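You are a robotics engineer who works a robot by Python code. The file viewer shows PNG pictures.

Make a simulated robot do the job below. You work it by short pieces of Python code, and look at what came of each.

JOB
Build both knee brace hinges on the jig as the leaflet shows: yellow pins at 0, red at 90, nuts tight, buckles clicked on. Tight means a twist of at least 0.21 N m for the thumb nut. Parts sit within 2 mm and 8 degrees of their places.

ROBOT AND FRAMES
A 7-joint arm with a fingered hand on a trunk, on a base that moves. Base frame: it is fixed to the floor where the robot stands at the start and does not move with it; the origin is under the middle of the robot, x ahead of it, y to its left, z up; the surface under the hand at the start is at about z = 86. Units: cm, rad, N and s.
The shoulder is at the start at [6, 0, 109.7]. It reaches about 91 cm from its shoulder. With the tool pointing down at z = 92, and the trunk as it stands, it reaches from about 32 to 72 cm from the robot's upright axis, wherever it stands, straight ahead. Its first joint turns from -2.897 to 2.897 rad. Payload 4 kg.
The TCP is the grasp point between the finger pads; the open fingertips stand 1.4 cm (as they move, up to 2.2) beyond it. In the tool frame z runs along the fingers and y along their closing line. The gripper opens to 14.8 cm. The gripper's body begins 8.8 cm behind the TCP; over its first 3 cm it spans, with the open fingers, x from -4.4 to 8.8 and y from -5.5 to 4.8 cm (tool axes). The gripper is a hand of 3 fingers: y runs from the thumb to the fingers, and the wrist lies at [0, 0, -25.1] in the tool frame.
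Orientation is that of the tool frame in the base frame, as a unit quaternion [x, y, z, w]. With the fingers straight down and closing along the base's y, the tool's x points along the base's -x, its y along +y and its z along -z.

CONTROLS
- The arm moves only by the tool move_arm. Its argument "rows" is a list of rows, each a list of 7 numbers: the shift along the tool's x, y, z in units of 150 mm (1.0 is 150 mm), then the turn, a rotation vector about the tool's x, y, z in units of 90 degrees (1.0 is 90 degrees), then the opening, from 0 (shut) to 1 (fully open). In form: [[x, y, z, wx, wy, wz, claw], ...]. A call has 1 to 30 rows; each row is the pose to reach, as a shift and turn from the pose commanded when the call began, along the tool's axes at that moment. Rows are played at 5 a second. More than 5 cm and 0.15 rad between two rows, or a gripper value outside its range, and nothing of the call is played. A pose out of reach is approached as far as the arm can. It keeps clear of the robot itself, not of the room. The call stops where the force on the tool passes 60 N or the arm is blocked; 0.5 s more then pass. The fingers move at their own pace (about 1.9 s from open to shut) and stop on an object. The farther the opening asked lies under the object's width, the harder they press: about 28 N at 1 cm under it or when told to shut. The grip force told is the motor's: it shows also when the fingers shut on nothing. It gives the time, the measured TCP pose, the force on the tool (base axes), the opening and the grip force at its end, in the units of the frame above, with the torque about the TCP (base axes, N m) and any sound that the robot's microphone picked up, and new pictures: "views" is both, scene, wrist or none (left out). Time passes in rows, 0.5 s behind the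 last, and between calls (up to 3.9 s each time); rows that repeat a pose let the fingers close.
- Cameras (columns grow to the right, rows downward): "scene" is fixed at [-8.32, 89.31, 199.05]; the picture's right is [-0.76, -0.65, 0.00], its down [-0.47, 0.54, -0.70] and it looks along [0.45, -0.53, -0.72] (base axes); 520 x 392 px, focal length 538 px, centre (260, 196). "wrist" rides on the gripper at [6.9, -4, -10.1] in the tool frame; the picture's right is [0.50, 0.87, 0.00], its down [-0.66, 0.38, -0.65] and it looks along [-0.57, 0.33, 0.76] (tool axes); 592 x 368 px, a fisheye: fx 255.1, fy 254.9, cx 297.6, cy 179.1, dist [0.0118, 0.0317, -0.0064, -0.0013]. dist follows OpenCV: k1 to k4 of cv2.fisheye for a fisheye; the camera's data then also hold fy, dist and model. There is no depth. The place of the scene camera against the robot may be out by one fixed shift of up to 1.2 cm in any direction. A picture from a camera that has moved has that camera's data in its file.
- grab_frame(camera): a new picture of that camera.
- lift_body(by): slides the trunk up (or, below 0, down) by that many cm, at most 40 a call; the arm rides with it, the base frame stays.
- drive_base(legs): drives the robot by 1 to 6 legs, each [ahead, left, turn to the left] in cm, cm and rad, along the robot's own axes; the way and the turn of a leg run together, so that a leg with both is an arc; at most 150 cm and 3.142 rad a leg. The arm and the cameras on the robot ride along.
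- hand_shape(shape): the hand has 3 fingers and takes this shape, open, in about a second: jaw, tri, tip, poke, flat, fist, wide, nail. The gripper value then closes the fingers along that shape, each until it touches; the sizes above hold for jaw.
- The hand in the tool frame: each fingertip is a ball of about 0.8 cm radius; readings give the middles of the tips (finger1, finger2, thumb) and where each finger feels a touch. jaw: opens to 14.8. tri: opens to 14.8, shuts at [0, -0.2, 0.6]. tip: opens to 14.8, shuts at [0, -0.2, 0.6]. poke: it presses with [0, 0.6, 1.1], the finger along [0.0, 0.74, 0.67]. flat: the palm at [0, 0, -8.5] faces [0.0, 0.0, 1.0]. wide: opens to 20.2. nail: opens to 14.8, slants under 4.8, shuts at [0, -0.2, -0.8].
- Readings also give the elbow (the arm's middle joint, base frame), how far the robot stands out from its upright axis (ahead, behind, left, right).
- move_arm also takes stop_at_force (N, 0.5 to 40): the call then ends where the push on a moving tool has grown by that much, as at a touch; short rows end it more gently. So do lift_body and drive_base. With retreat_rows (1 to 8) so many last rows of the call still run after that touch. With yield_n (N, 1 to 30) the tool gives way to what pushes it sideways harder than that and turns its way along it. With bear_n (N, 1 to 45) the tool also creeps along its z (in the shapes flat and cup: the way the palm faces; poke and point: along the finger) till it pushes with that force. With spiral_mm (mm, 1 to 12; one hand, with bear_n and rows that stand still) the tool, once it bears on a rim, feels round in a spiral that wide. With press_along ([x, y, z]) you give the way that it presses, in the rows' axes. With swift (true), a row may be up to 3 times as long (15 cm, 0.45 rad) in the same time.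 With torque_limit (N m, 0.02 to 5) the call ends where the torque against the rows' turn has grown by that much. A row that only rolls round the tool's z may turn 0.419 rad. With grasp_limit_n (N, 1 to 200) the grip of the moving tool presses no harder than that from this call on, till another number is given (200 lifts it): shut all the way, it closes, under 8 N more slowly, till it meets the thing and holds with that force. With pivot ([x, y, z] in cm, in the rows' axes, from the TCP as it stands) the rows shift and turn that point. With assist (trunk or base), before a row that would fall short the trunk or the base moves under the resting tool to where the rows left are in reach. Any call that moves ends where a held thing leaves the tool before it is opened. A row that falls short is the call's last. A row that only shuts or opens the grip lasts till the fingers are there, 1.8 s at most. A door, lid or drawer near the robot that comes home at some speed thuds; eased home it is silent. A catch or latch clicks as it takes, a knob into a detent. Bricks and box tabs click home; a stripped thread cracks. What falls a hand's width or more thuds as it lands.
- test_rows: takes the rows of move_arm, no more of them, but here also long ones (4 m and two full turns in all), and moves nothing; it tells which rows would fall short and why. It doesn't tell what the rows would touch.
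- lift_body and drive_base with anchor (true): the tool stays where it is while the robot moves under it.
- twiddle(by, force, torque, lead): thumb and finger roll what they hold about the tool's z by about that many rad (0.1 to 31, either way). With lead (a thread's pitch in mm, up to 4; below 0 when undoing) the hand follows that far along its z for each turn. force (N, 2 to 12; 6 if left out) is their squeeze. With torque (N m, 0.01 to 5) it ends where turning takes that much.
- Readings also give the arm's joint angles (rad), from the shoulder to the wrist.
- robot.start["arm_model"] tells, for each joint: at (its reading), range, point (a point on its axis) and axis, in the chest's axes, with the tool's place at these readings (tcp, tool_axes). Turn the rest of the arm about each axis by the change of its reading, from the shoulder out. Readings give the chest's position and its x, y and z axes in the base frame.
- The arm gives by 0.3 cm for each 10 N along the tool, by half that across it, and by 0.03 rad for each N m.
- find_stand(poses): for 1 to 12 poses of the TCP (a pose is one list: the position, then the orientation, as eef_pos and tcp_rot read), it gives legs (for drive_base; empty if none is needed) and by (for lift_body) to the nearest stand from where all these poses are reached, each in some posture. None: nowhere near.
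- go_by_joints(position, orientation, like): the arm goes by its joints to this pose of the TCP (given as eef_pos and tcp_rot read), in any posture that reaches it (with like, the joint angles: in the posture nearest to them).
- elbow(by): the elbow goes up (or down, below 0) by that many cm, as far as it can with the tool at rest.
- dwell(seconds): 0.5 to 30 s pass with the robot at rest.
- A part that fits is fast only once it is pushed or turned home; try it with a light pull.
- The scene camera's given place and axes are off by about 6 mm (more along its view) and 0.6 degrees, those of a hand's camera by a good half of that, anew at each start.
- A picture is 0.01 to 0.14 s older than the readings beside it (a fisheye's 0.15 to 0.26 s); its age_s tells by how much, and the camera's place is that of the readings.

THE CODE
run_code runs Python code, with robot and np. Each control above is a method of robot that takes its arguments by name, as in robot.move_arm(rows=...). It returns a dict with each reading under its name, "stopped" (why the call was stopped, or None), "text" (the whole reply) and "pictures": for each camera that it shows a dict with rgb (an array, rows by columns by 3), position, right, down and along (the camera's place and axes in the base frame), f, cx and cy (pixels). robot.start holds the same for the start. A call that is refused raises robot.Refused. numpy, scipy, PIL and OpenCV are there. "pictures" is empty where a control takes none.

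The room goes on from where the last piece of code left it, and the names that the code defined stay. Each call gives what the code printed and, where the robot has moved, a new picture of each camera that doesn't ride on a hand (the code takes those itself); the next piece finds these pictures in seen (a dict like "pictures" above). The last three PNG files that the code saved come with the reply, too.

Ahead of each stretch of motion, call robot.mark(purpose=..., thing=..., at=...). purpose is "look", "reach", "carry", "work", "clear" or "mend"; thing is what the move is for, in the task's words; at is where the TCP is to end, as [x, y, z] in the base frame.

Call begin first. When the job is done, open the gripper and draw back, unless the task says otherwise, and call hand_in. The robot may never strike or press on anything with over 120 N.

Request:
begin()

```text
The code runs in /workdir/runs/start0.
clock: 0.0
eef_pos: [27.25, -20.66, 110.75]
tcp_rot: [0.001, 1.0, 0.0, 0.0]
wrist_force: [0.1, 0.9, 0.2]
wrist_torque: [0.01, -0.01, 0.0]
grip_width: 14.78
gripper_force: 0.0
shape: jaw
fingertips: [[7.16, 4.05, 0.59], [-7.06, 4.12, 0.52], [0.0, -8.21, 0.63]]
joint angles: [0.564, -0.169, -0.185, 2.086, -0.033, 1.222, -2.306]
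elbow: [3.65, 0.64, 143.44]
trunk travel left (down, up): [-53.2, 5.8]
robot x, y, heading: [0.15, 0.21, 0.001]
stands out: [35.5, 28.5, 33.7, 29.8]
chest position: [0.01, -0.01, 109.67]
chest axes: [[1.0, 0.0, 0.0], [0.0, 1.0, 0.0], [0.0, 0.0, 1.0]]
at 0 s; pictures: scene
```

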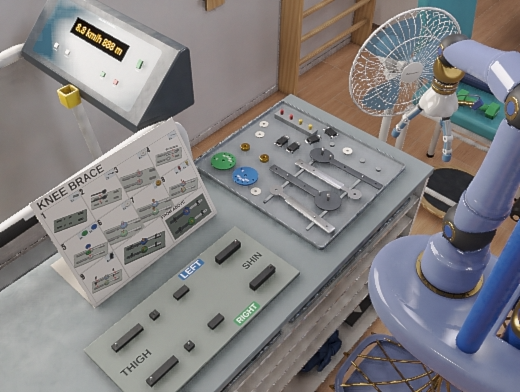

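```python
from PIL import Image
import json
print({k:(v if k!='pictures' else None) for k,v in robot.start.items()})
for k,p in robot.start['pictures'].items():
    print(k,{a:b for a,b in p.items() if a!='rgb'})
r=robot.grab_frame(camera='wrist')
print(r.keys())
p=r['pictures']['wrist']
print({a:b for a,b in p.items() if a!='rgb'})
Image.fromarray(p['rgb']).resize((1184,736),Image.LANCZOS).save('w.png')
s=robot.grab_frame(camera='scene')['pictures']['scene']
Image.fromarray(s['rgb']).resize((1560,1176),Image.LANCZOS).save('s.png')
```

```text
{'stopped': None, 'text': 'clock: 0.0\neef_pos: [27.25, -20.66, 110.75]\ntcp_rot: [0.001, 1.0, 0.0, 0.0]\nwrist_force: [0.1, 0.9, 0.2]\nwrist_torque: [0.01, -0.01, 0.0]\ngrip_width: 14.78\ngripper_force: 0.0\nshape: jaw\nfingertips: [[7.16, 4.05, 0.59], [-7.06, 4.12, 0.52], [0.0, -8.21, 0.63]]\njoint angles: [0.564, -0.169, -0.185, 2.086, -0.033, 1.222, -2.306]\nelbow: [3.65, 0.64, 143.44]\ntrunk travel left (down, up): [-53.2, 5.8]\nrobot x, y, heading: [0.15, 0.21, 0.001]\nstands out: [35.5, 28.5, 33.7, 29.8]\nchest position: [0.01, -0.01, 109.67]\nchest axes: [[1.0, 0.0, 0.0], [0.0, 1.0, 0.0], [0.0, 0.0, 1.0]]', 'clock': 0.0, 'eef_pos': [27.25, -20.66, 110.75], 'tcp_rot': [0.001, 1.0, 0.0, 0.0], 'wrist_force': [0.1, 0.9, 0.2], 'wrist_torque': [0.01, -0.01, 0.0], 'grip_width': 14.78, 'gripper_force': 0.0, 'shape': 'jaw', 'fingertips': [[7.16, 4.05, 0.59], [-7.06, 4.12, 0.52], [0.0, -8.21, 0.63]], 'joint angles': [0.564, -0.169, -0.185, 2.086, -0.033, 1.222, -2.306], 'elbow': [3.65, 0.64, 143.44], 'trunk travel left (down, up)': [-53.2, 5.8], 'robot x, y, heading': [0.15, 0.21, 0.001], 'stands out': [35.5, 28.5, 33.7, 29.8], 'chest position': [0.01, -0.01, 109.67], 'chest axes': [[1.0, 0.0, 0.0], [0.0, 1.0, 0.0], [0.0, 0.0, 1.0]],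 'pictures': None, 'arm_model': {'at': [0.56357, -0.16912, -0.18431, 2.08602, -0.03299, 1.22191, -2.30488], 'range': [[-2.86234, 2.86234], [-1.46608, 2.05949], [-2.56563, 2.56563], [0.03491, 2.56563], [-2.86234, 2.86234], [-2.00713, 2.00713], [-3.00197, 3.00197]], 'point': [[6.0, 0.0, -16.17], [6.0, 0.0, 0.02], [4.57, 0.9, 9.97], [3.85, 0.57, 33.8], [11.91, -6.87, 33.7], [27.26, -20.72, 26.18], [27.26, -20.72, 19.18]], 'axis': [[0.0, 0.0, -1.0], [0.5343, 0.8453, 0.0], [-0.1422, 0.0899, 0.9857], [0.6779, 0.7345, 0.0308], [0.6977, -0.6296, -0.3418], [0.6699, 0.7424, -0.0001], [-0.0001, -0.0001, -1.0]], 'slides': [False, False, False, False, False, False, False], 'tcp': [27.25, -20.72, 1.11], 'tool_axes': [[-1.0, 0.0001, 0.0001], [0.0001, 1.0, -0.0001], [-0.0001, -0.0001, -1.0]]}}
scene {'position': array([ -8.32,  89.31, 199.05]), 'right': array([-0.7585, -0.6517,  0.    ]), 'down': array([-0.468 ,  0.5447, -0.6959]), 'along': array([ 0.4535, -0.5278, -0.7182]), 'f': 538.5, 'cx': 260.0, 'cy': 196.0, 'age_s': 0.042}
wrist {'position': array([ 20.43, -24.65, 120.79]), 'right': array([-5.00e-01,  8.66e-01,  7.00e-04]), 'down': array([0.6554, 0.378 , 0.6538]), 'along': array([ 0.566 ,  0.3274, -0.7566]), 'f': 255.1, 'cx': 297.6, 'cy': 179.1, 'fy': 254.9, 'dist': array([ 0.0118,  0.0317, -0.0064, -0.0013]), 'model': 'fisheye', 'age_s': 0.185}
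dict_keys(['stopped', 'text', 'taken', 'pictures'])
{'position': array([ 20.43, -24.65, 120.79]), 'right': array([-5.00e-01,  8.66e-01,  7.00e-04]), 'down': array([0.6554, 0.378 , 0.6538]), 'along': array([ 0.566 ,  0.3274, -0.7566]), 'f': 255.1, 'cx': 297.6, 'cy': 179.1, 'fy': 254.9, 'dist': array([ 0.0118,  0.0317, -0.0064, -0.0013]), 'model': 'fisheye', 'age_s': 0.185}
at 0 s; pictures: w.png, s.png
```

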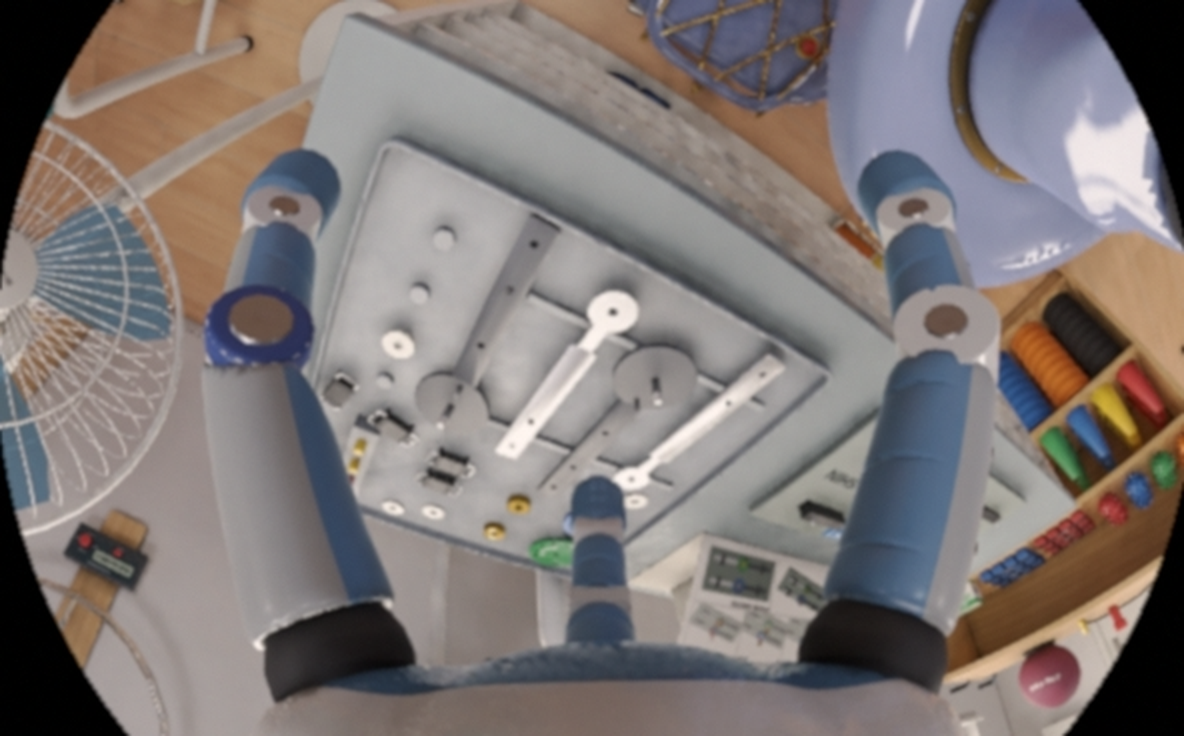

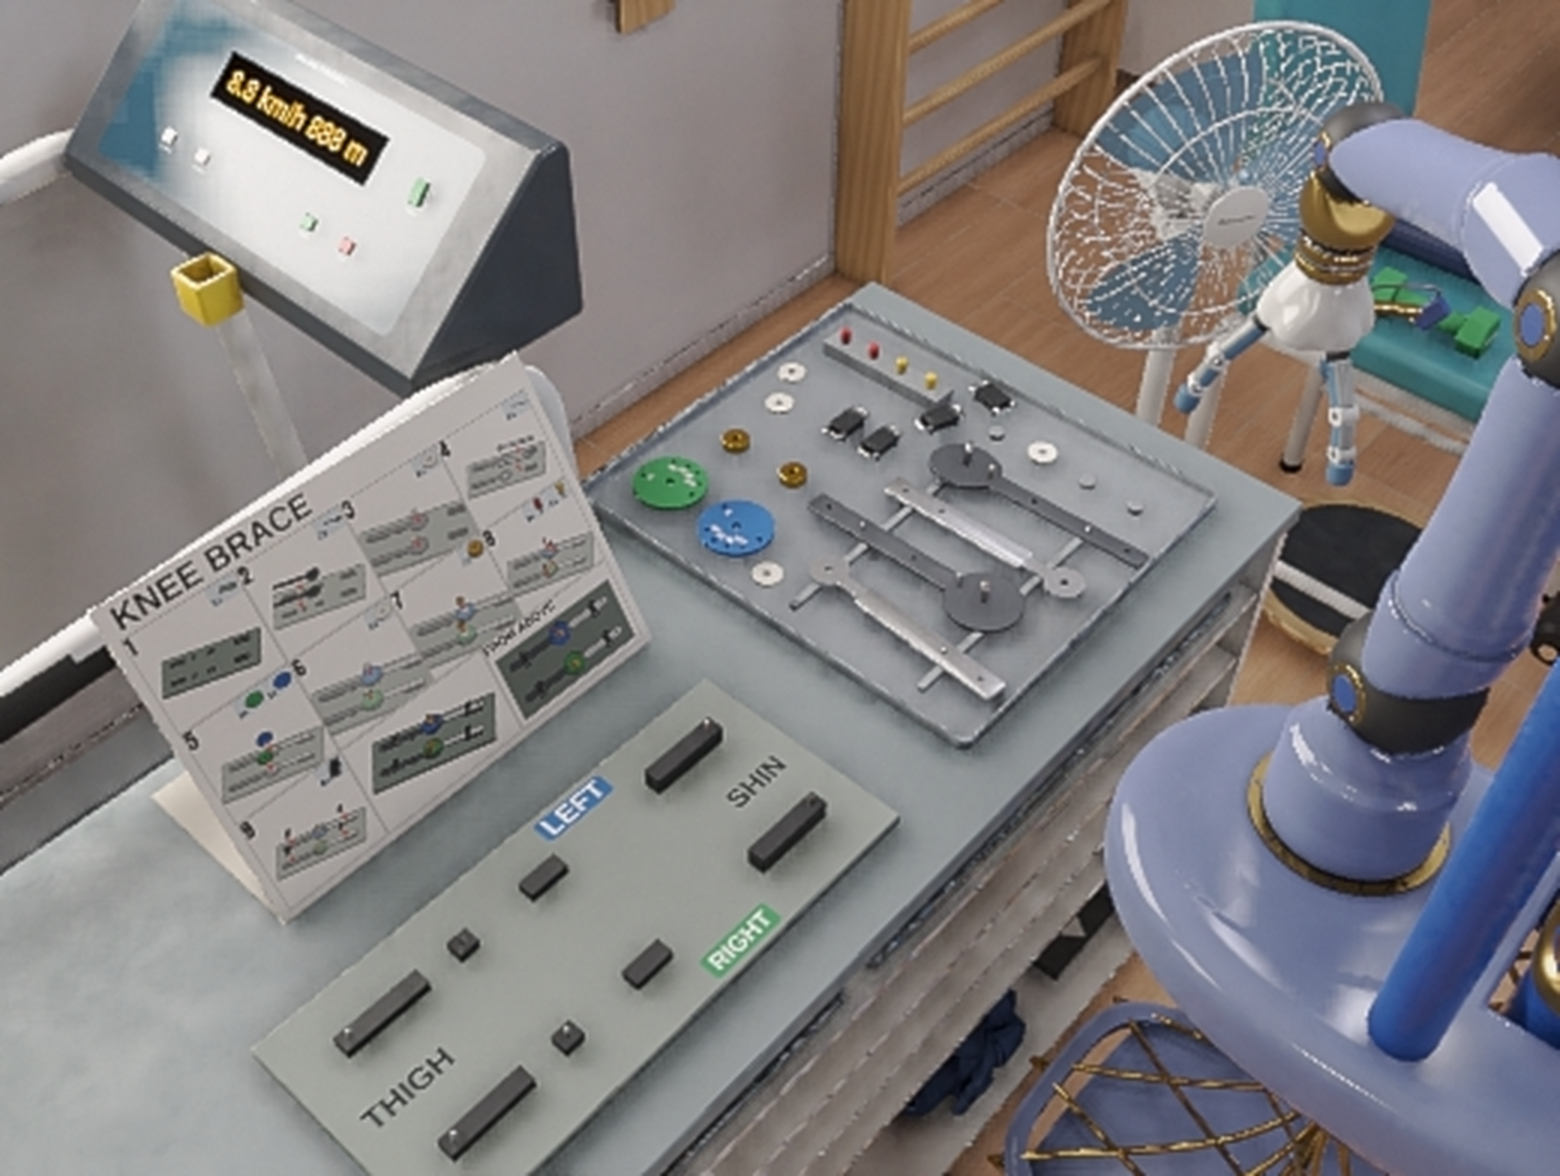

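```python
import cv2
from scipy.spatial.transform import Rotation as Rot
np.set_printoptions(precision=3,suppress=True,linewidth=160)
def grab(cam,n=1):
    ps=[robot.grab_frame(camera=cam)['pictures'][cam] for i in range(n)]
    p=dict(ps[-1]); p['rgb']=np.mean([q['rgb'].astype(np.float32) for q in ps],0)
    return p
def proj(p,X):
    X=np.asarray(X,float); d=X-p['position']
    x=d@p['right'];y=d@p['down'];z=d@p['along']
    if p.get('model')=='fisheye':
        r=np.hypot(x,y); th=np.arctan2(r,z); k=p['dist']
        td=th*(1+k[0]*th**2+k[1]*th**4+k[2]*th**6+k[3]*th**8)
        s=td/np.maximum(r,1e-9)
        return np.stack([p['cx']+p['f']*x*s,p['cy']+p['fy']*y*s],-1)
    return np.stack([p['cx']+p['f']*x/z,p['cy']+p['f']*y/z],-1)
def ray(p,uv):
    uv=np.asarray(uv,float)
    a=(uv[...,0]-p['cx'])/p['f']; b=(uv[...,1]-p['cy'])/p.get('fy',p['f'])
    if p.get('model')=='fisheye':
        td=np.hypot(a,b); th=td.copy(); k=p['dist']
        for i in range(20):
            f=th*(1+k[0]*th**2+k[1]*th**4+k[2]*th**6+k[3]*th**8)-td
            df=1+3*k[0]*th**2+5*k[1]*th**4+7*k[2]*th**6+9*k[3]*th**8
            th=th-f/df
        s=np.sin(th)/np.maximum(td,1e-9)
        d=(a*s)[...,None]*p['right']+(b*s)[...,None]*p['down']+np.cos(th)[...,None]*p['along']
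    else:
        d=a[...,None]*p['right']+b[...,None]*p['down']+p['along']
    return d/np.linalg.norm(d,axis=-1,keepdims=True)
def hit(p,uv,z):
    d=ray(p,uv); t=(z-p['position'][2])/d[...,2]
    return p['position']+d*np.asarray(t)[...,None]
def tri(obs):
    A=np.zeros((3,3));b=np.zeros(3)
    for p,uv in obs:
        d=ray(p,uv); M=np.eye(3)-np.outer(d,d); A+=M;b+=M@p['position']
    X=np.linalg.solve(A,b)
    return X,[np.round(proj(p,X)-uv,2) for p,uv in obs]
def u8(a): return np.clip(a,0,255).astype(np.uint8)
def save(a,n): Image.fromarray(u8(a)).save(n)
def crop(p,u0,v0,u1,v1,s,name=None):
    a=cv2.resize(p['rgb'][v0:v1,u0:u1].astype(np.float32),None,fx=s,fy=s,interpolation=cv2.INTER_CUBIC)
    if name: save(a,name)
    return a
def top(p,x0,x1,y0,y1,z,s=20,grid=5,name=None):
    # picture up = +x, picture left = +y
    W=int(round((y1-y0)*s));H=int(round((x1-x0)*s))
    ys=y1-(np.arange(W))/s; xs=x1-(np.arange(H))/s
    Y,X=np.meshgrid(ys,xs)
    uv=proj(p,np.stack([X,Y,np.full_like(X,z)],-1)).astype(np.float32)
    a=u8(cv2.remap(p['rgb'].astype(np.float32),uv[...,0],uv[...,1],cv2.INTER_CUBIC)).copy()
    if grid:
        for x in np.arange(np.ceil(x0/grid)*grid,x1,grid):
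            v=int(round((x1-x)*s)); cv2.line(a,(0,v),(12,v),(255,0,0),1); cv2.putText(a,'%g'%round(x,2),(14,v+4),0,0.45,(255,0,0),1)
            for y in np.arange(np.ceil(y0/grid)*grid,y1,grid):
                u=int(round((y1-y)*s)); cv2.drawMarker(a,(u,v),(255,0,0),cv2.MARKER_CROSS,5,1)
        for y in np.arange(np.ceil(y0/grid)*grid,y1,grid):
            u=int(round((y1-y)*s)); cv2.line(a,(u,0),(u,12),(255,0,0),1); cv2.putText(a,'%g'%round(y,2),(u-10,26),0,0.45,(255,0,0),1)
    if name: save(a,name)
    return a
S0=grab('scene',12); W0=grab('wrist',12)
top(S0,20,85,-40,65,86,s=14,name='t.png')
top(W0,20,75,-40,20,86,s=20,name='tw.png')
src=np.float32([[92,610],[515,352],[650,645],[290,920]])/3-1/3
dst=np.float32([[0,0],[1400,0],[1400,1000],[0,1000]])
save(cv2.warpPerspective(S0['rgb'],cv2.getPerspectiveTransform(src,dst),(1400,1000),flags=cv2.INTER_CUBIC),'l.png')
```

```text
at 0 s; pictures: t.png, tw.png, l.png
```

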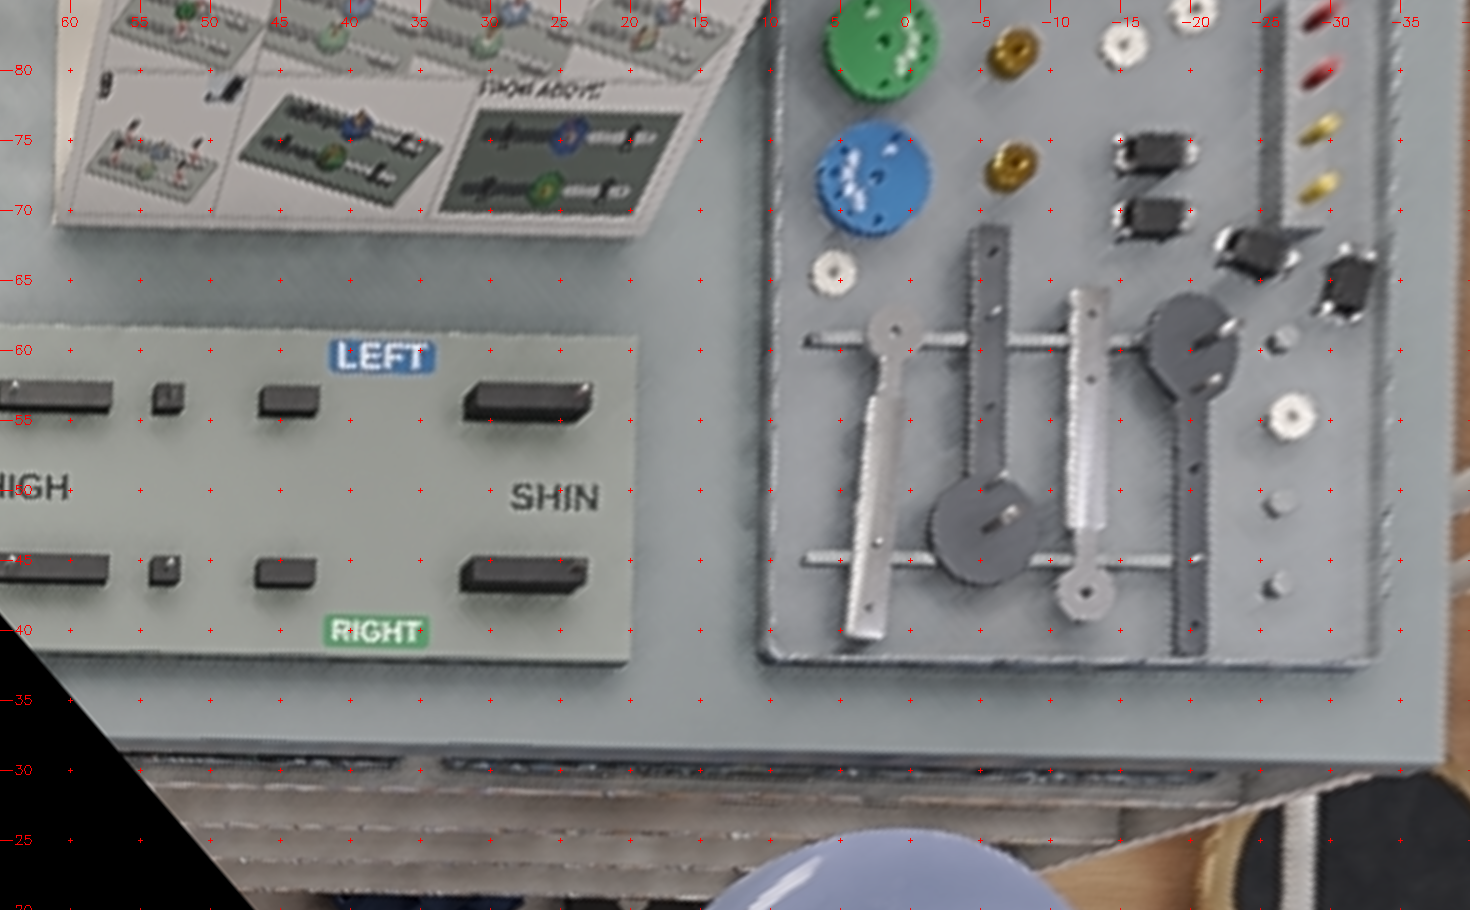

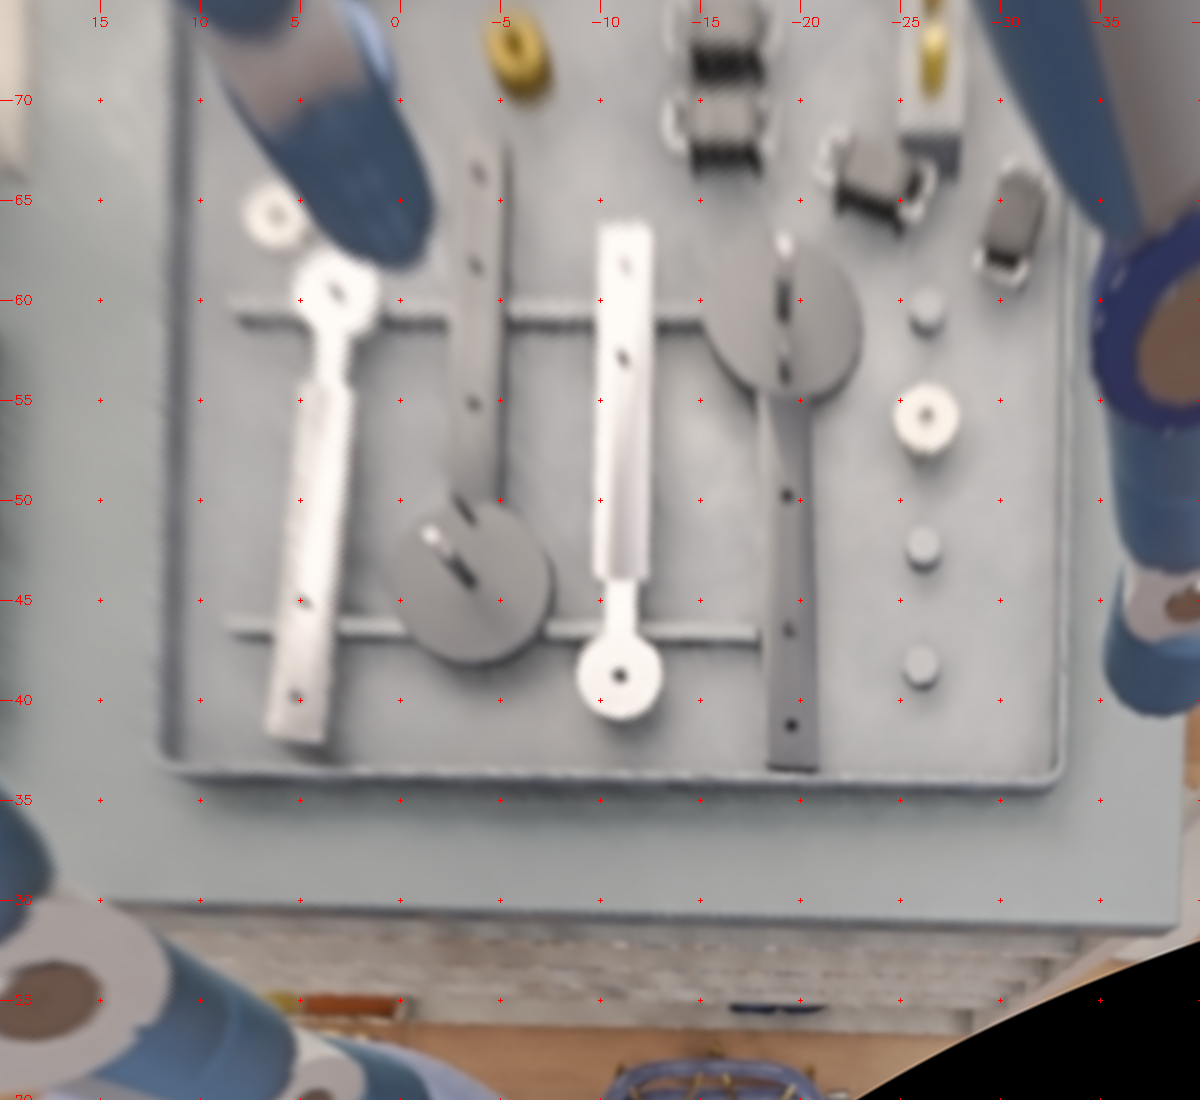

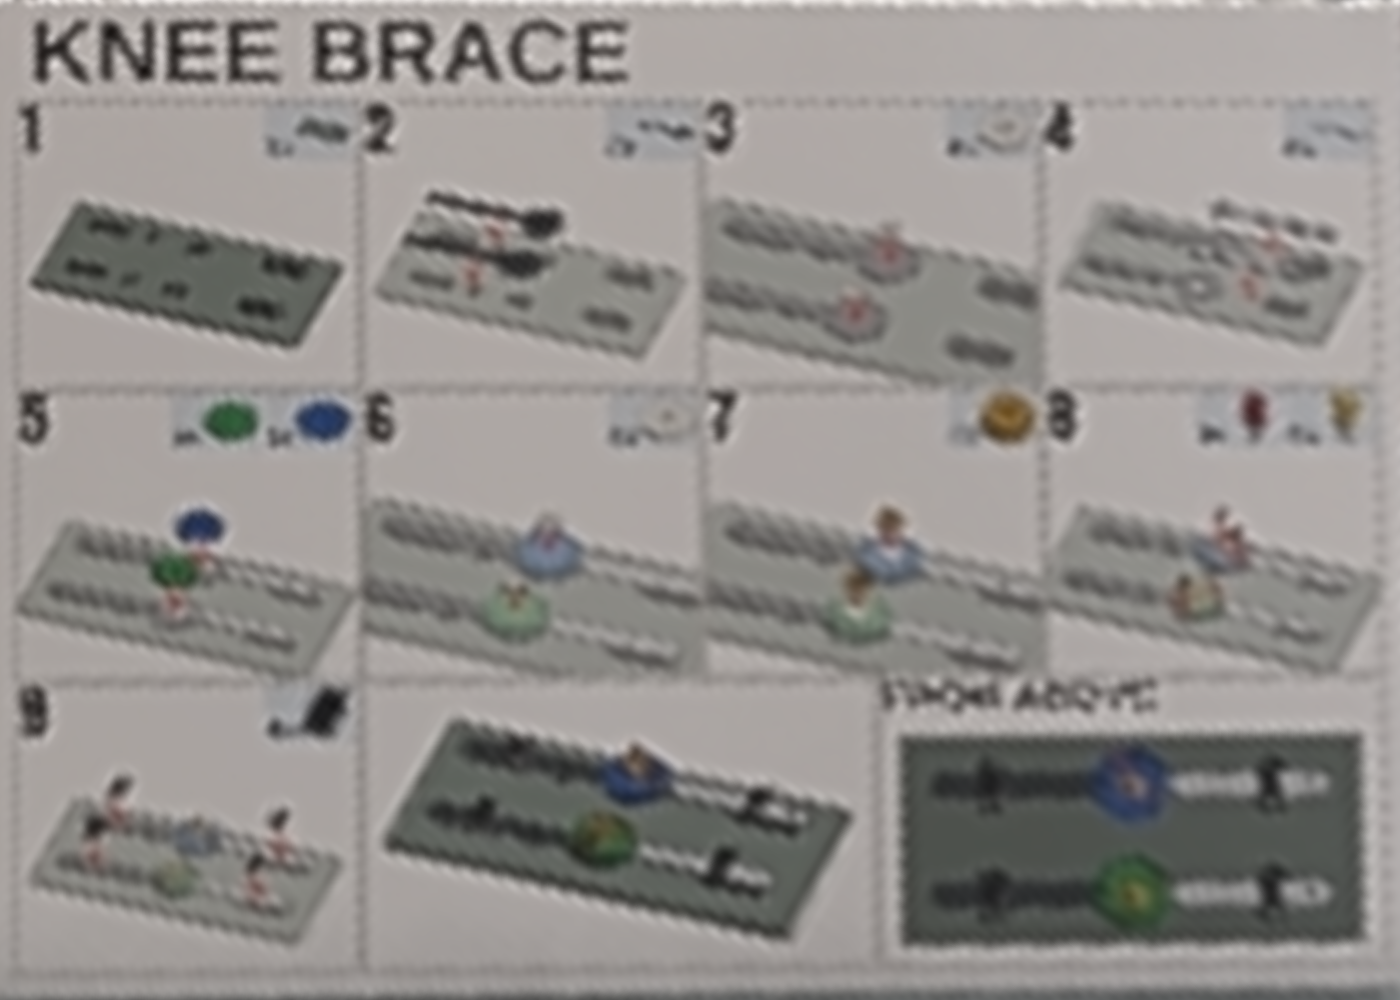

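```python
def sp(u,v): return np.array([(u+.5)/3-.5,(v+.5)/3-.5])
def wp(u,v): return np.array([(u+.5)/2-.5,(v+.5)/2-.5])
for n,a,b in [('washer ped',(1042,452),(397,344)),('ped',(1135,507),(444,238)),('washer',(767,573),(636,501)),('washer2',(780,402),(433,512)),('washer3',(791,371),(393,507)),('nut',(736,439),(494,530)),('eye',(1065,582),(612,312)),('corner',(1299,512),(350,17)),('traycorner',(962,745),(828,376))]:
    print(n,tri([(S0,sp(*a)),(W0,wp(*b))]))
top(W0,-20,70,-90,60,0,s=8,grid=10,name='t.png')
crop(W0,240,0,480,130,6,'c.png')
crop(S0,180,80,420,260,6,'s.png')
```

```text
washer ped (array([ 54.616, -26.535,  86.141]), [array([0.53, 1.58]), array([-1.72,  2.18])])
ped (array([ 42.573, -26.143,  85.697]), [array([1.27, 1.87]), array([-2.29,  3.66])])
washer (array([64.591,  6.195, 86.344]), [array([0.79, 2.05]), array([-1.47,  2.09])])
washer2 (array([ 81.306, -14.916,  85.998]), [array([0.16, 1.3 ]), array([-0.99,  1.13])])
washer3 (array([ 84.15 , -20.087,  85.709]), [array([0.1 , 1.32]), array([-1.03,  1.11])])
nut (array([80.133, -6.471, 86.622]), [array([0.33, 1.84]), array([-1.32,  1.63])])
eye (array([ 41.442, -11.34 ,  87.014]), [array([1.37, 1.83]), array([-2.08,  3.39])])
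corner (array([ 30.194, -39.614,  83.217]), [array([2.28, 1.28]), array([-1.5 ,  5.18])])
traycorner (array([37.228, 11.105, 86.724]), [array([1.66, 1.82]), array([-1.71,  2.78])])
at 0 s; pictures: t.png, c.png, s.png
```

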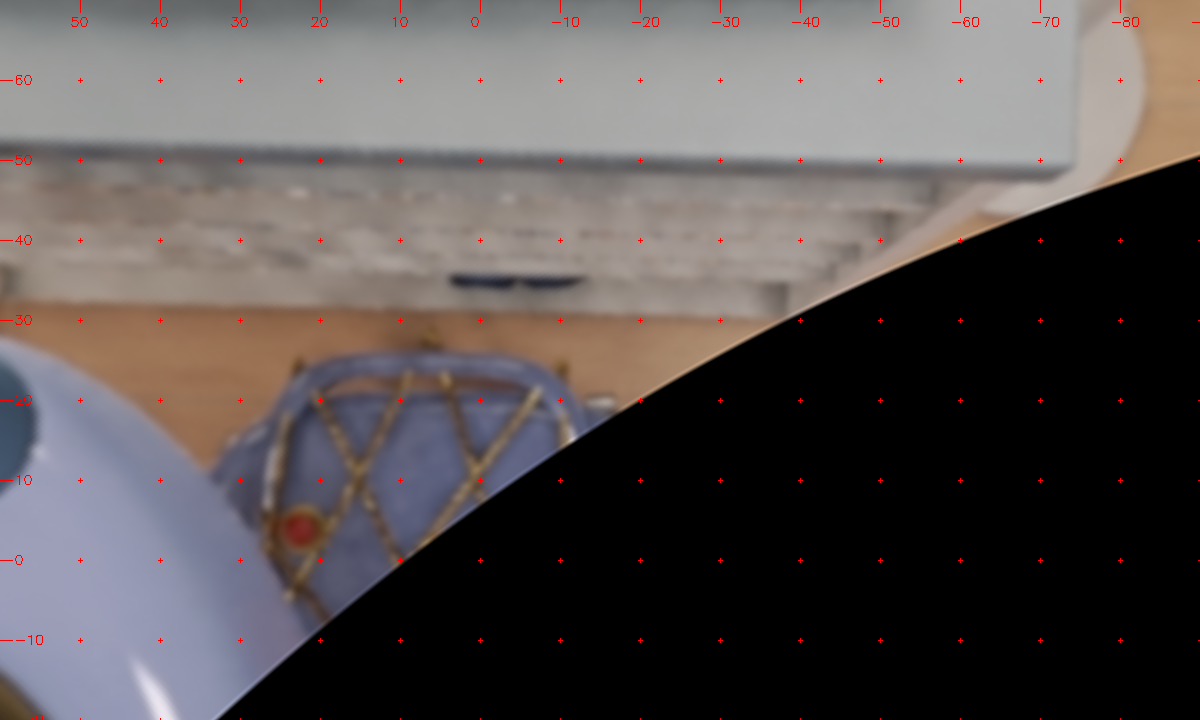

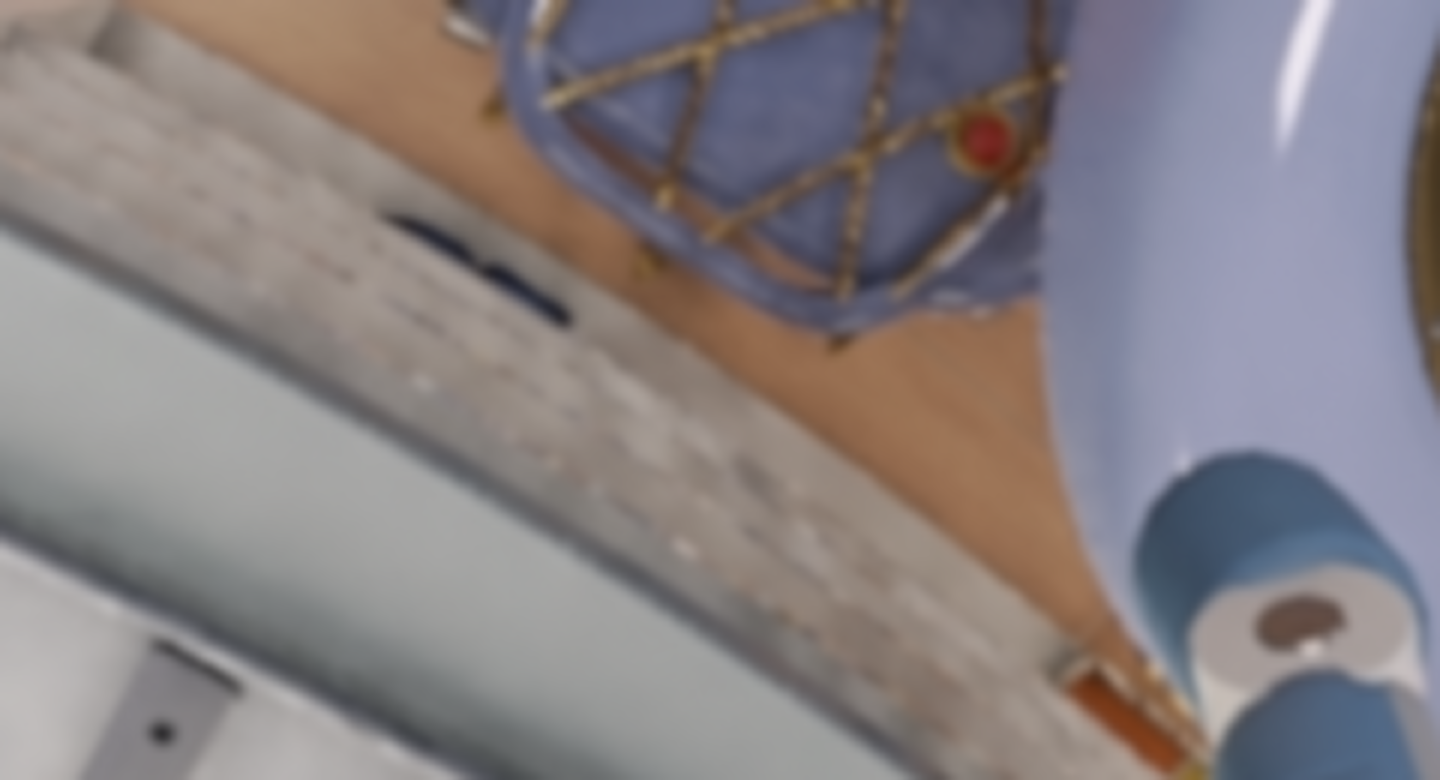

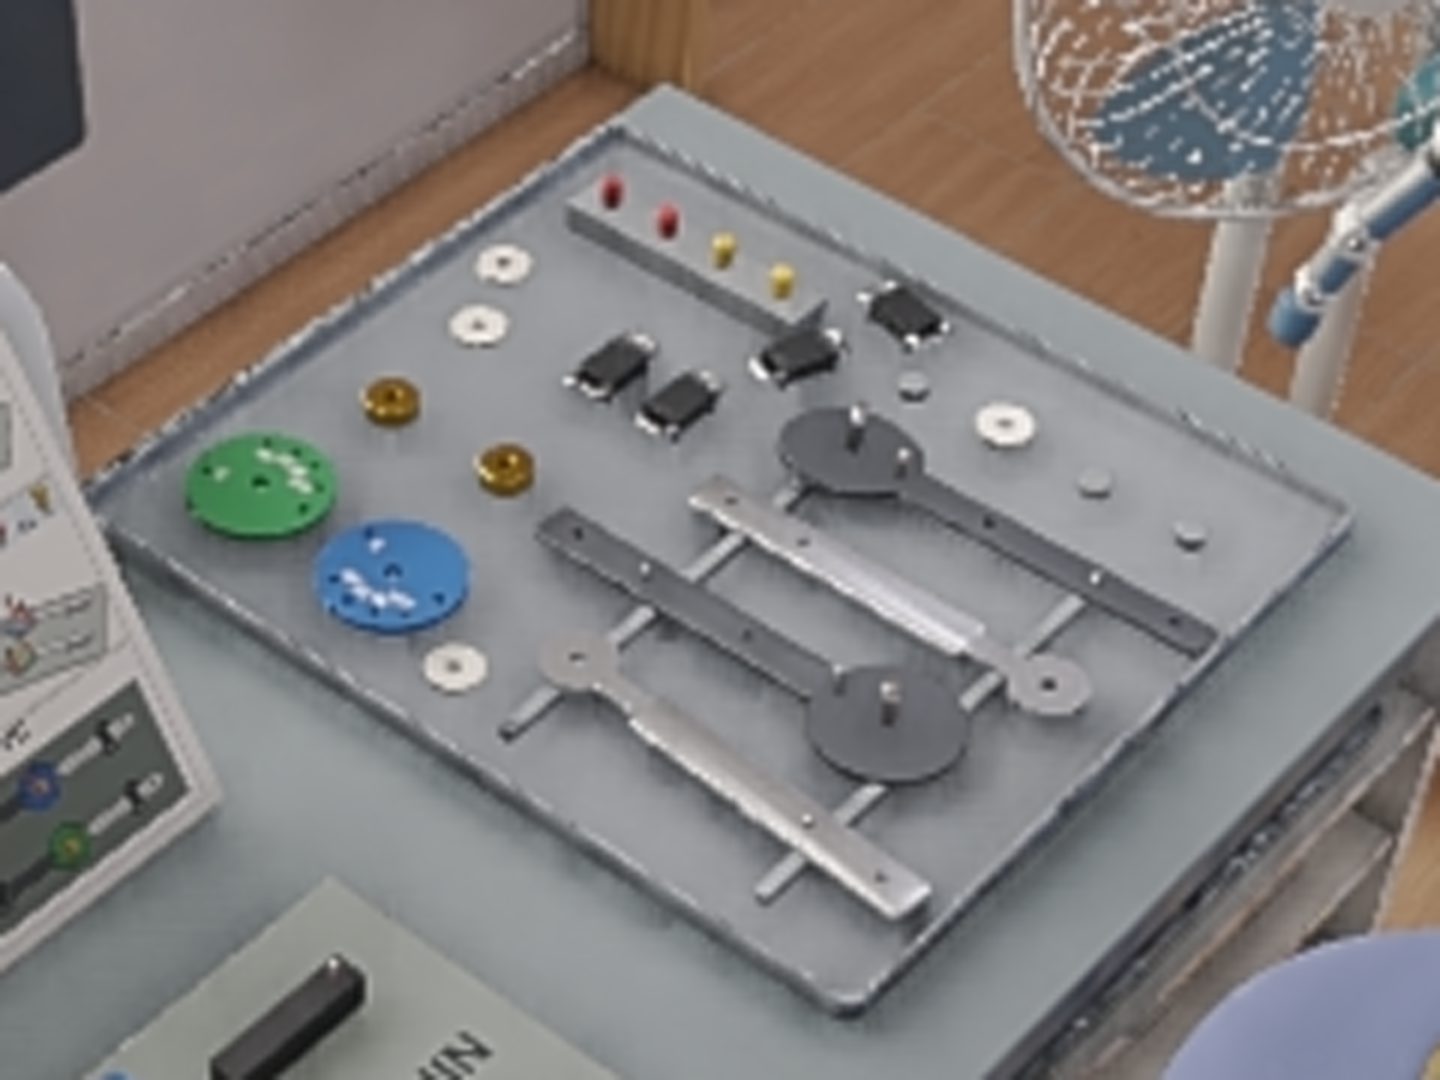

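```python
from scipy.spatial.transform import Slerp
from scipy.ndimage import gaussian_filter1d
R0=np.diag([-1.,1,-1])
def Rz(d): return Rot.from_euler('z',d,degrees=True).as_matrix()
def ori(yaw=0,tilt=0,az=0):
    # tool down, turned by yaw; then leaned so that the fingers point outward along azimuth az by tilt
    ax=Rz(az)@np.array([0,-1.,0])
    return Rot.from_rotvec(ax*np.radians(tilt)).as_matrix()@Rz(yaw)@R0
class St: pass
st=St(); st.r=robot.start; st.p=np.array(robot.start['eef_pos']); st.R=Rot.from_quat(robot.start['tcp_rot']).as_matrix(); st.c=1.0
LOG=[]
def mp(): return np.array(st.r['eef_pos'])
def mR(): return Rot.from_quat(st.r['tcp_rot']).as_matrix()
def sync(): st.p=mp(); st.R=mR()
def brief(r):
    skip=('elbow','trunk','stands','chest','shape')
    print(' | '.join(l for l in r['text'].split('\n') if not l.startswith(skip)))
def upd(r,quiet=False):
    st.r=r; LOG.append({k:v for k,v in r.items() if k!='pictures'})
    if not quiet: brief(r)
    return r
def torows(poses):
    rows=[]
    for p,R,c in poses:
        rows.append([float(x) for x in list(st.R.T@(p-st.p)/15)+list(Rot.from_matrix(st.R.T@R).as_rotvec()/(np.pi/2))+[np.clip(c,0,1)]])
    return rows
def plan(wps,v=4.0,w=0.135,smooth=0.6,ease=True):
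    # wps: (pos, R or None, claw or None[, speed])
    P=[st.p.copy()];Rs=[st.R.copy()];C=[st.c];T=[0.]
    for wp_ in wps:
        p,R,c=wp_[:3]; vv=wp_[3] if len(wp_)>3 else v
        p=P[-1] if p is None else np.array(p,float); R=Rs[-1] if R is None else R; c=C[-1] if c is None else c
        a=Rot.from_matrix(Rs[-1].T@R).magnitude()
        T.append(T[-1]+max(np.linalg.norm(p-P[-1])/vv,a/w,abs(c-C[-1])/0.11,1e-3)); P.append(p);Rs.append(R);C.append(c)
    T=np.array(T); dt=0.02; pad=3*smooth if ease else 0
    t=np.arange(-pad-1,T[-1]+pad+1,dt); tc=np.clip(t,0,T[-1])
    Pd=np.stack([np.interp(tc,T,np.array(P)[:,i]) for i in range(3)],1); Cd=np.interp(tc,T,C)
    Q=Slerp(T,Rot.from_matrix(np.array(Rs)))(tc).as_quat()
    for i in range(1,len(Q)):
        if Q[i]@Q[i-1]<0: Q[i]=-Q[i]
    if smooth>0:
        Pd=gaussian_filter1d(Pd,smooth/dt,axis=0,mode='nearest');Q=gaussian_filter1d(Q,smooth/dt,axis=0,mode='nearest')
    e=1.2*smooth; n=int(np.ceil(T[-1]+2*e-1e-6)); n=max(n,1)
    ts=np.linspace(-e,T[-1]+e,n+1)[1:]
    out=[]
    for x in ts[:-1]:
        i=int(round((x-t[0])/dt)); out.append((Pd[i],Rot.from_quat(Q[i]).as_matrix(),Cd[i]))
    out.append((P[-1],Rs[-1],C[-1]))
    return out
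def play(poses,quiet=False,**kw):
    k=int(np.ceil(len(poses)/30)); m=int(np.ceil(len(poses)/k))
    for i in range(0,len(poses),m):
        ch=poses[i:i+m]
        r=upd(robot.move_arm(rows=torows(ch),**kw),quiet and True)
        st.p,st.R,st.c=ch[-1][0].copy(),ch[-1][1].copy(),ch[-1][2]
        if r['stopped'] or any(a in kw for a in('bear_n','yield_n')) or np.linalg.norm(mp()-st.p)>1.0:
            sync()
            if r['stopped']: print('STOPPED',r['stopped']); break
    return r
def go(wps,v=4.0,w=0.135,smooth=0.6,quiet=False,**kw): return play(plan(wps,v,w,smooth),quiet,**kw)
def test(wps):
    ps=plan(wps); idx=np.unique(np.linspace(0,len(ps)-1,min(len(ps),30)).round().astype(int))
    print(len(ps),robot.test_rows(rows=torows([ps[i] for i in idx]))['text'])
PIC={}
def look(name,n=4):
    p=grab('wrist',n); p['tp']=mp(); p['tR']=mR(); p['cp']=st.p.copy(); p['cR']=st.R.copy(); p['tips']=np.array(st.r['fingertips']); PIC[name]=p; return p
W0['tp']=mp();W0['tR']=mR();W0['cp']=st.p.copy();W0['cR']=st.R.copy();W0['tips']=np.array(st.r['fingertips']);PIC['W0']=W0
for (u,v),y in [((92,610),60.8),((515,352),19.5)]:
    d=ray(S0,sp(u,v)); print(S0['position']+d*(y-S0['position'][1])/d[1])
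test([((54,-14,100),ori(0),1)])
test([((54,-14,100),ori(0),1),((58,10,104),ori(-15,10),1),((60,38,106),ori(-30,30),1)])
```

```text
[ 82.212  60.8   113.646]
[ 81.948  19.5   113.098]
9 every row is in reach
fingertips at the last pose, as now bent (base frame): [[46.9, -9.9, 99.4], [61.1, -9.9, 99.4], [54.0, -22.2, 99.4]]
23 every row is in reach
fingertips at the last pose, as now bent (base frame): [[56.6, 45.1, 103.4], [67.3, 38.0, 109.6], [56.7, 30.9, 103.4]]
at 0 s; pictures: scene
```

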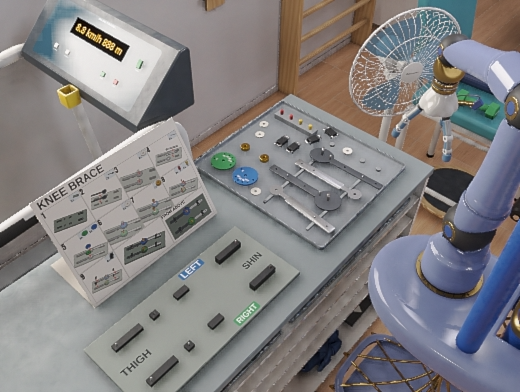

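```python
robot.mark(purpose='look',thing='parts on the tray, on the way to the leaflet',at=[54,-12,100])
go([((54,-12,100),ori(-10),1)])
p=look('A')
crop(p,0,0,592,368,2.5,'w.png')
top(p,35,90,-36,14,86.3,s=24,name='t.png')
print(p['tR'].T@(p['position']-p['tp']),st.R.T@(p['position']-st.p))
```

```text
clock: 2.4 | eef_pos: [53.91, -11.84, 99.88] | tcp_rot: [0.086, 0.996, 0.0, 0.0] | wrist_force: [0.1, 0.2, -0.7] | wrist_torque: [-0.01, 0.03, 0.02] | grip_width: 14.78 | gripper_force: 0.1 | fingertips: [[7.16, 4.05, 0.59], [-7.06, 4.12, 0.52], [0.0, -8.21, 0.63]] | joint angles: [0.258, 0.499, 0.021, 1.581, -0.009, 1.061, -1.634] | joints allow a turn about the tool's z of: [5.411, -2.094] | robot x, y, heading: [0.15, 0.21, 0.001]
[ 6.85  -3.973 -9.86 ] [ 6.958 -3.847 -9.74 ]
at 2 s; pictures: scene, w.png, t.png
```

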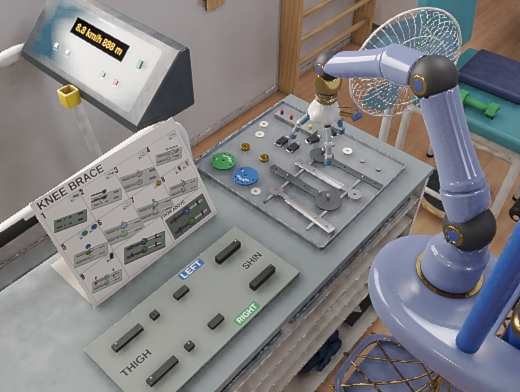

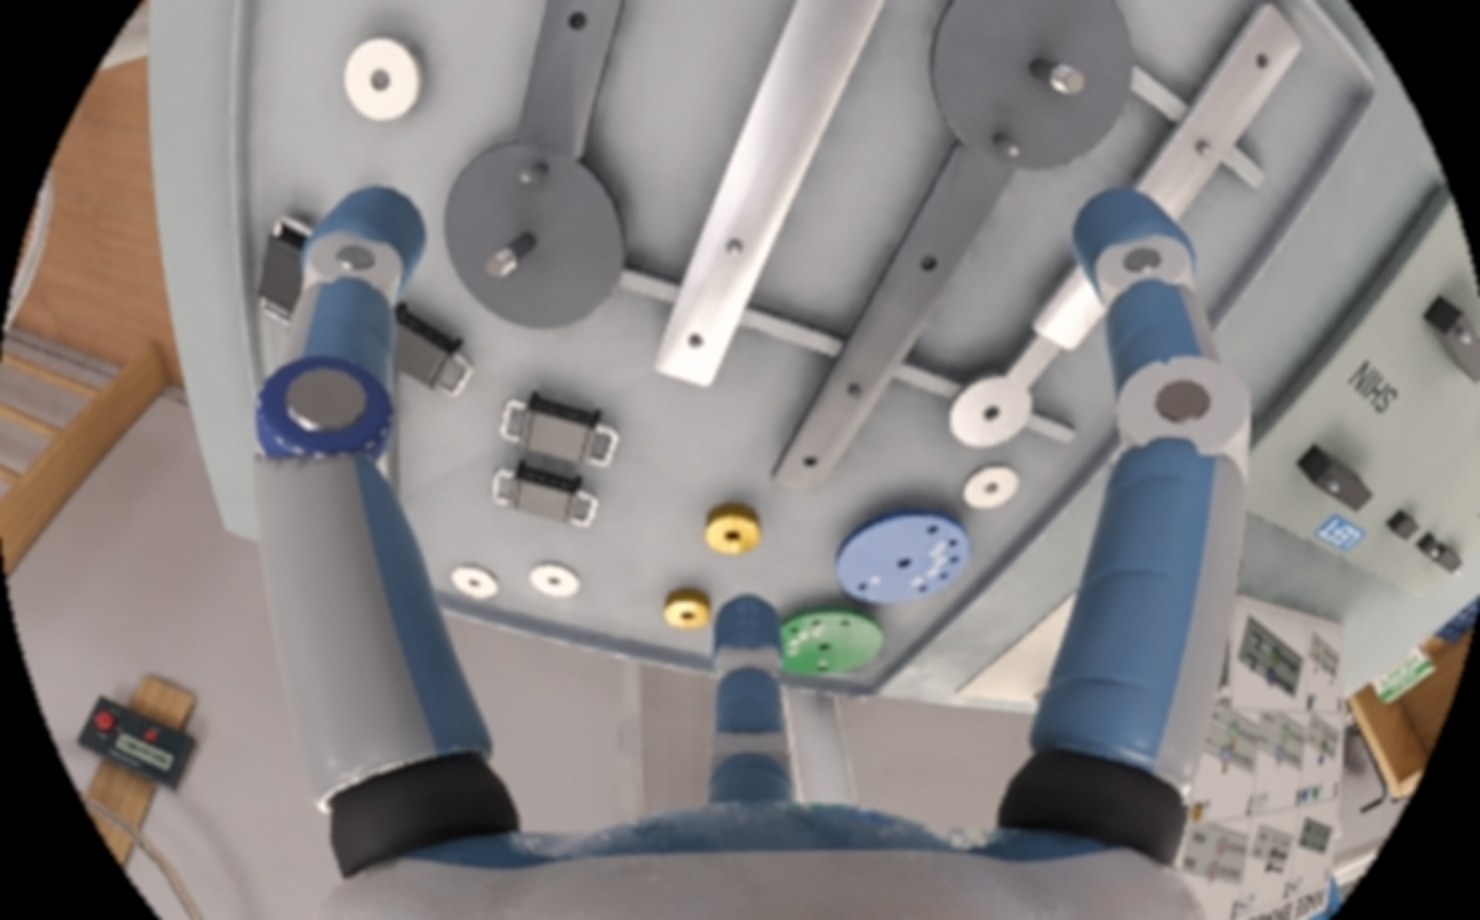

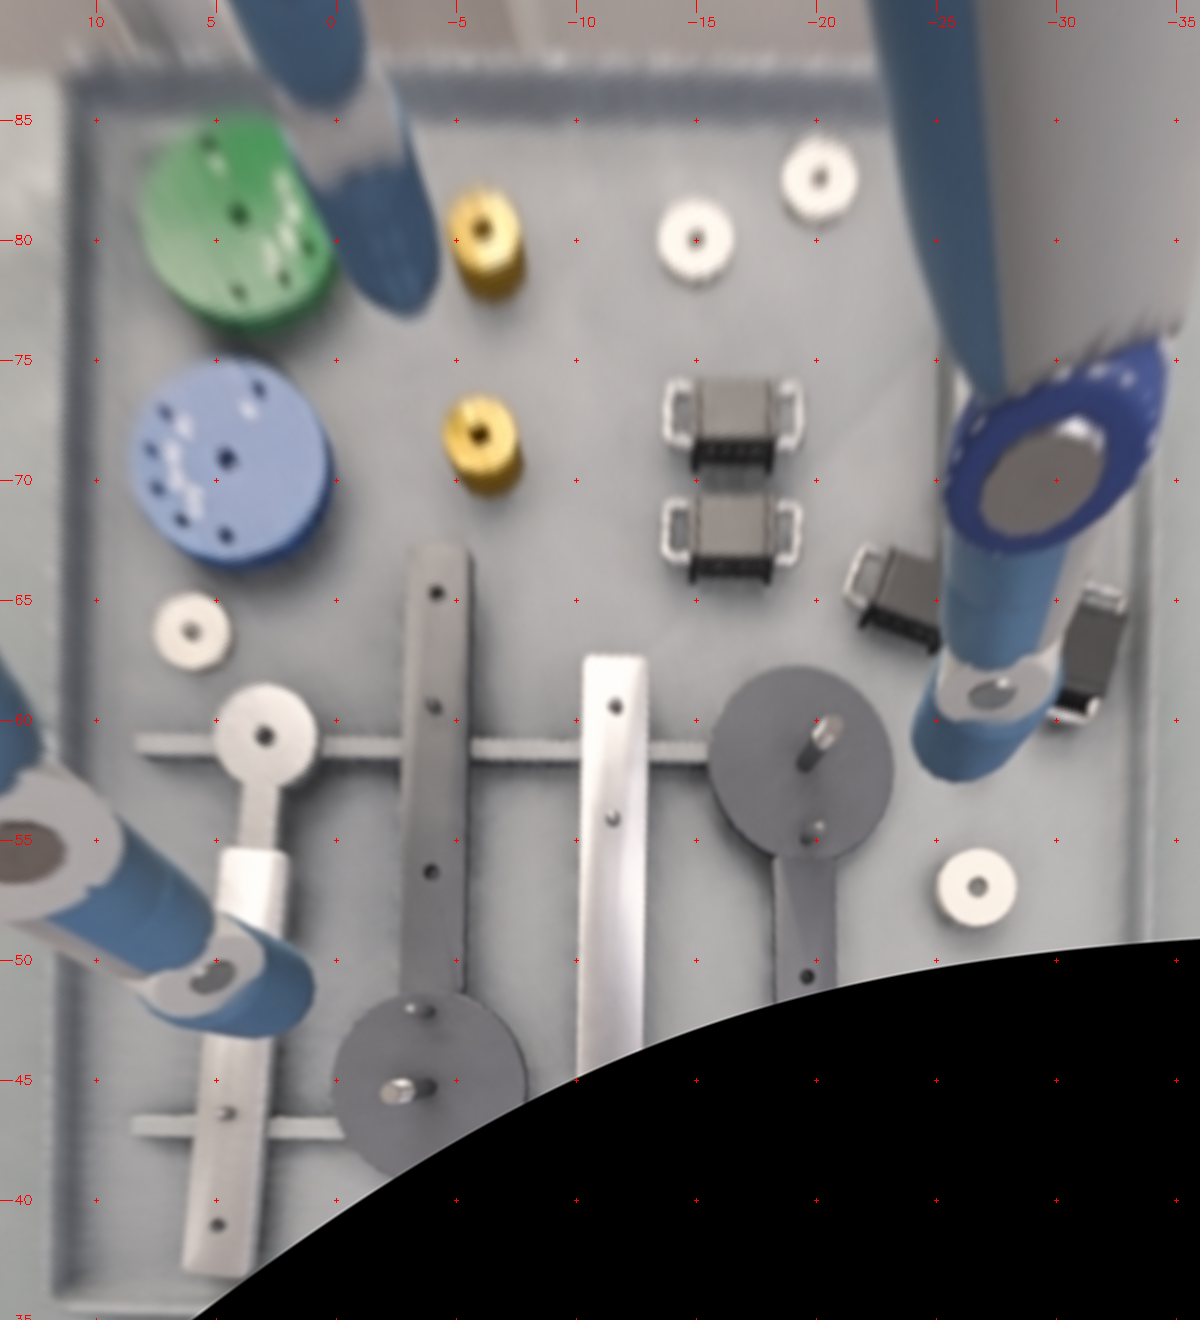

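```python
def drive(ahead,left,turn=0,**kw):
    r=upd(robot.drive_base(legs=[[ahead,left,turn]],**kw)); sync(); return r
robot.mark(purpose='look',thing='leaflet (stand between tray and jig)',at=[54,4,100])
drive(0,16)
print(st.r['text'])
p=look('B')
crop(p,0,0,592,368,2.5,'w.png')
top(p,35,90,-30,34,86.3,s=22,name='t.png')
print(p['tR'].T@(p['position']-p['tp']))
```

```text
clock: 4.0 | eef_pos: [53.97, 4.11, 99.82] | tcp_rot: [0.086, 0.996, 0.0, 0.001] | wrist_force: [1.0, 0.3, -0.4] | wrist_torque: [0.02, -0.01, 0.02] | grip_width: 14.78 | gripper_force: 0.0 | fingertips: [[7.16, 4.05, 0.59], [-7.06, 4.12, 0.52], [0.0, -8.21, 0.63]] | joint angles: [0.258, 0.497, 0.019, 1.583, -0.01, 1.059, -1.634] | robot x, y, heading: [0.02, 16.05, 0.001]
clock: 4.0
eef_pos: [53.97, 4.11, 99.82]
tcp_rot: [0.086, 0.996, 0.0, 0.001]
wrist_force: [1.0, 0.3, -0.4]
wrist_torque: [0.02, -0.01, 0.02]
grip_width: 14.78
gripper_force: 0.0
shape: jaw
fingertips: [[7.16, 4.05, 0.59], [-7.06, 4.12, 0.52], [0.0, -8.21, 0.63]]
joint angles: [0.258, 0.497, 0.019, 1.583, -0.01, 1.059, -1.634]
elbow: [24.61, 11.14, 137.5]
trunk travel left (down, up): [-53.2, 5.8]
robot x, y, heading: [0.02, 16.05, 0.001]
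stands out: [62.7, 28.5, 33.7, 27.2]
chest position: [0.08, 15.94, 109.61]
chest axes: [[1.0, 0.0, -0.0001], [0.0, 1.0, 0.0003], [0.0001, -0.0003, 1.0]]
[  6.936  -3.888 -10.065]
at 4 s; pictures: scene, w.png, t.png
```

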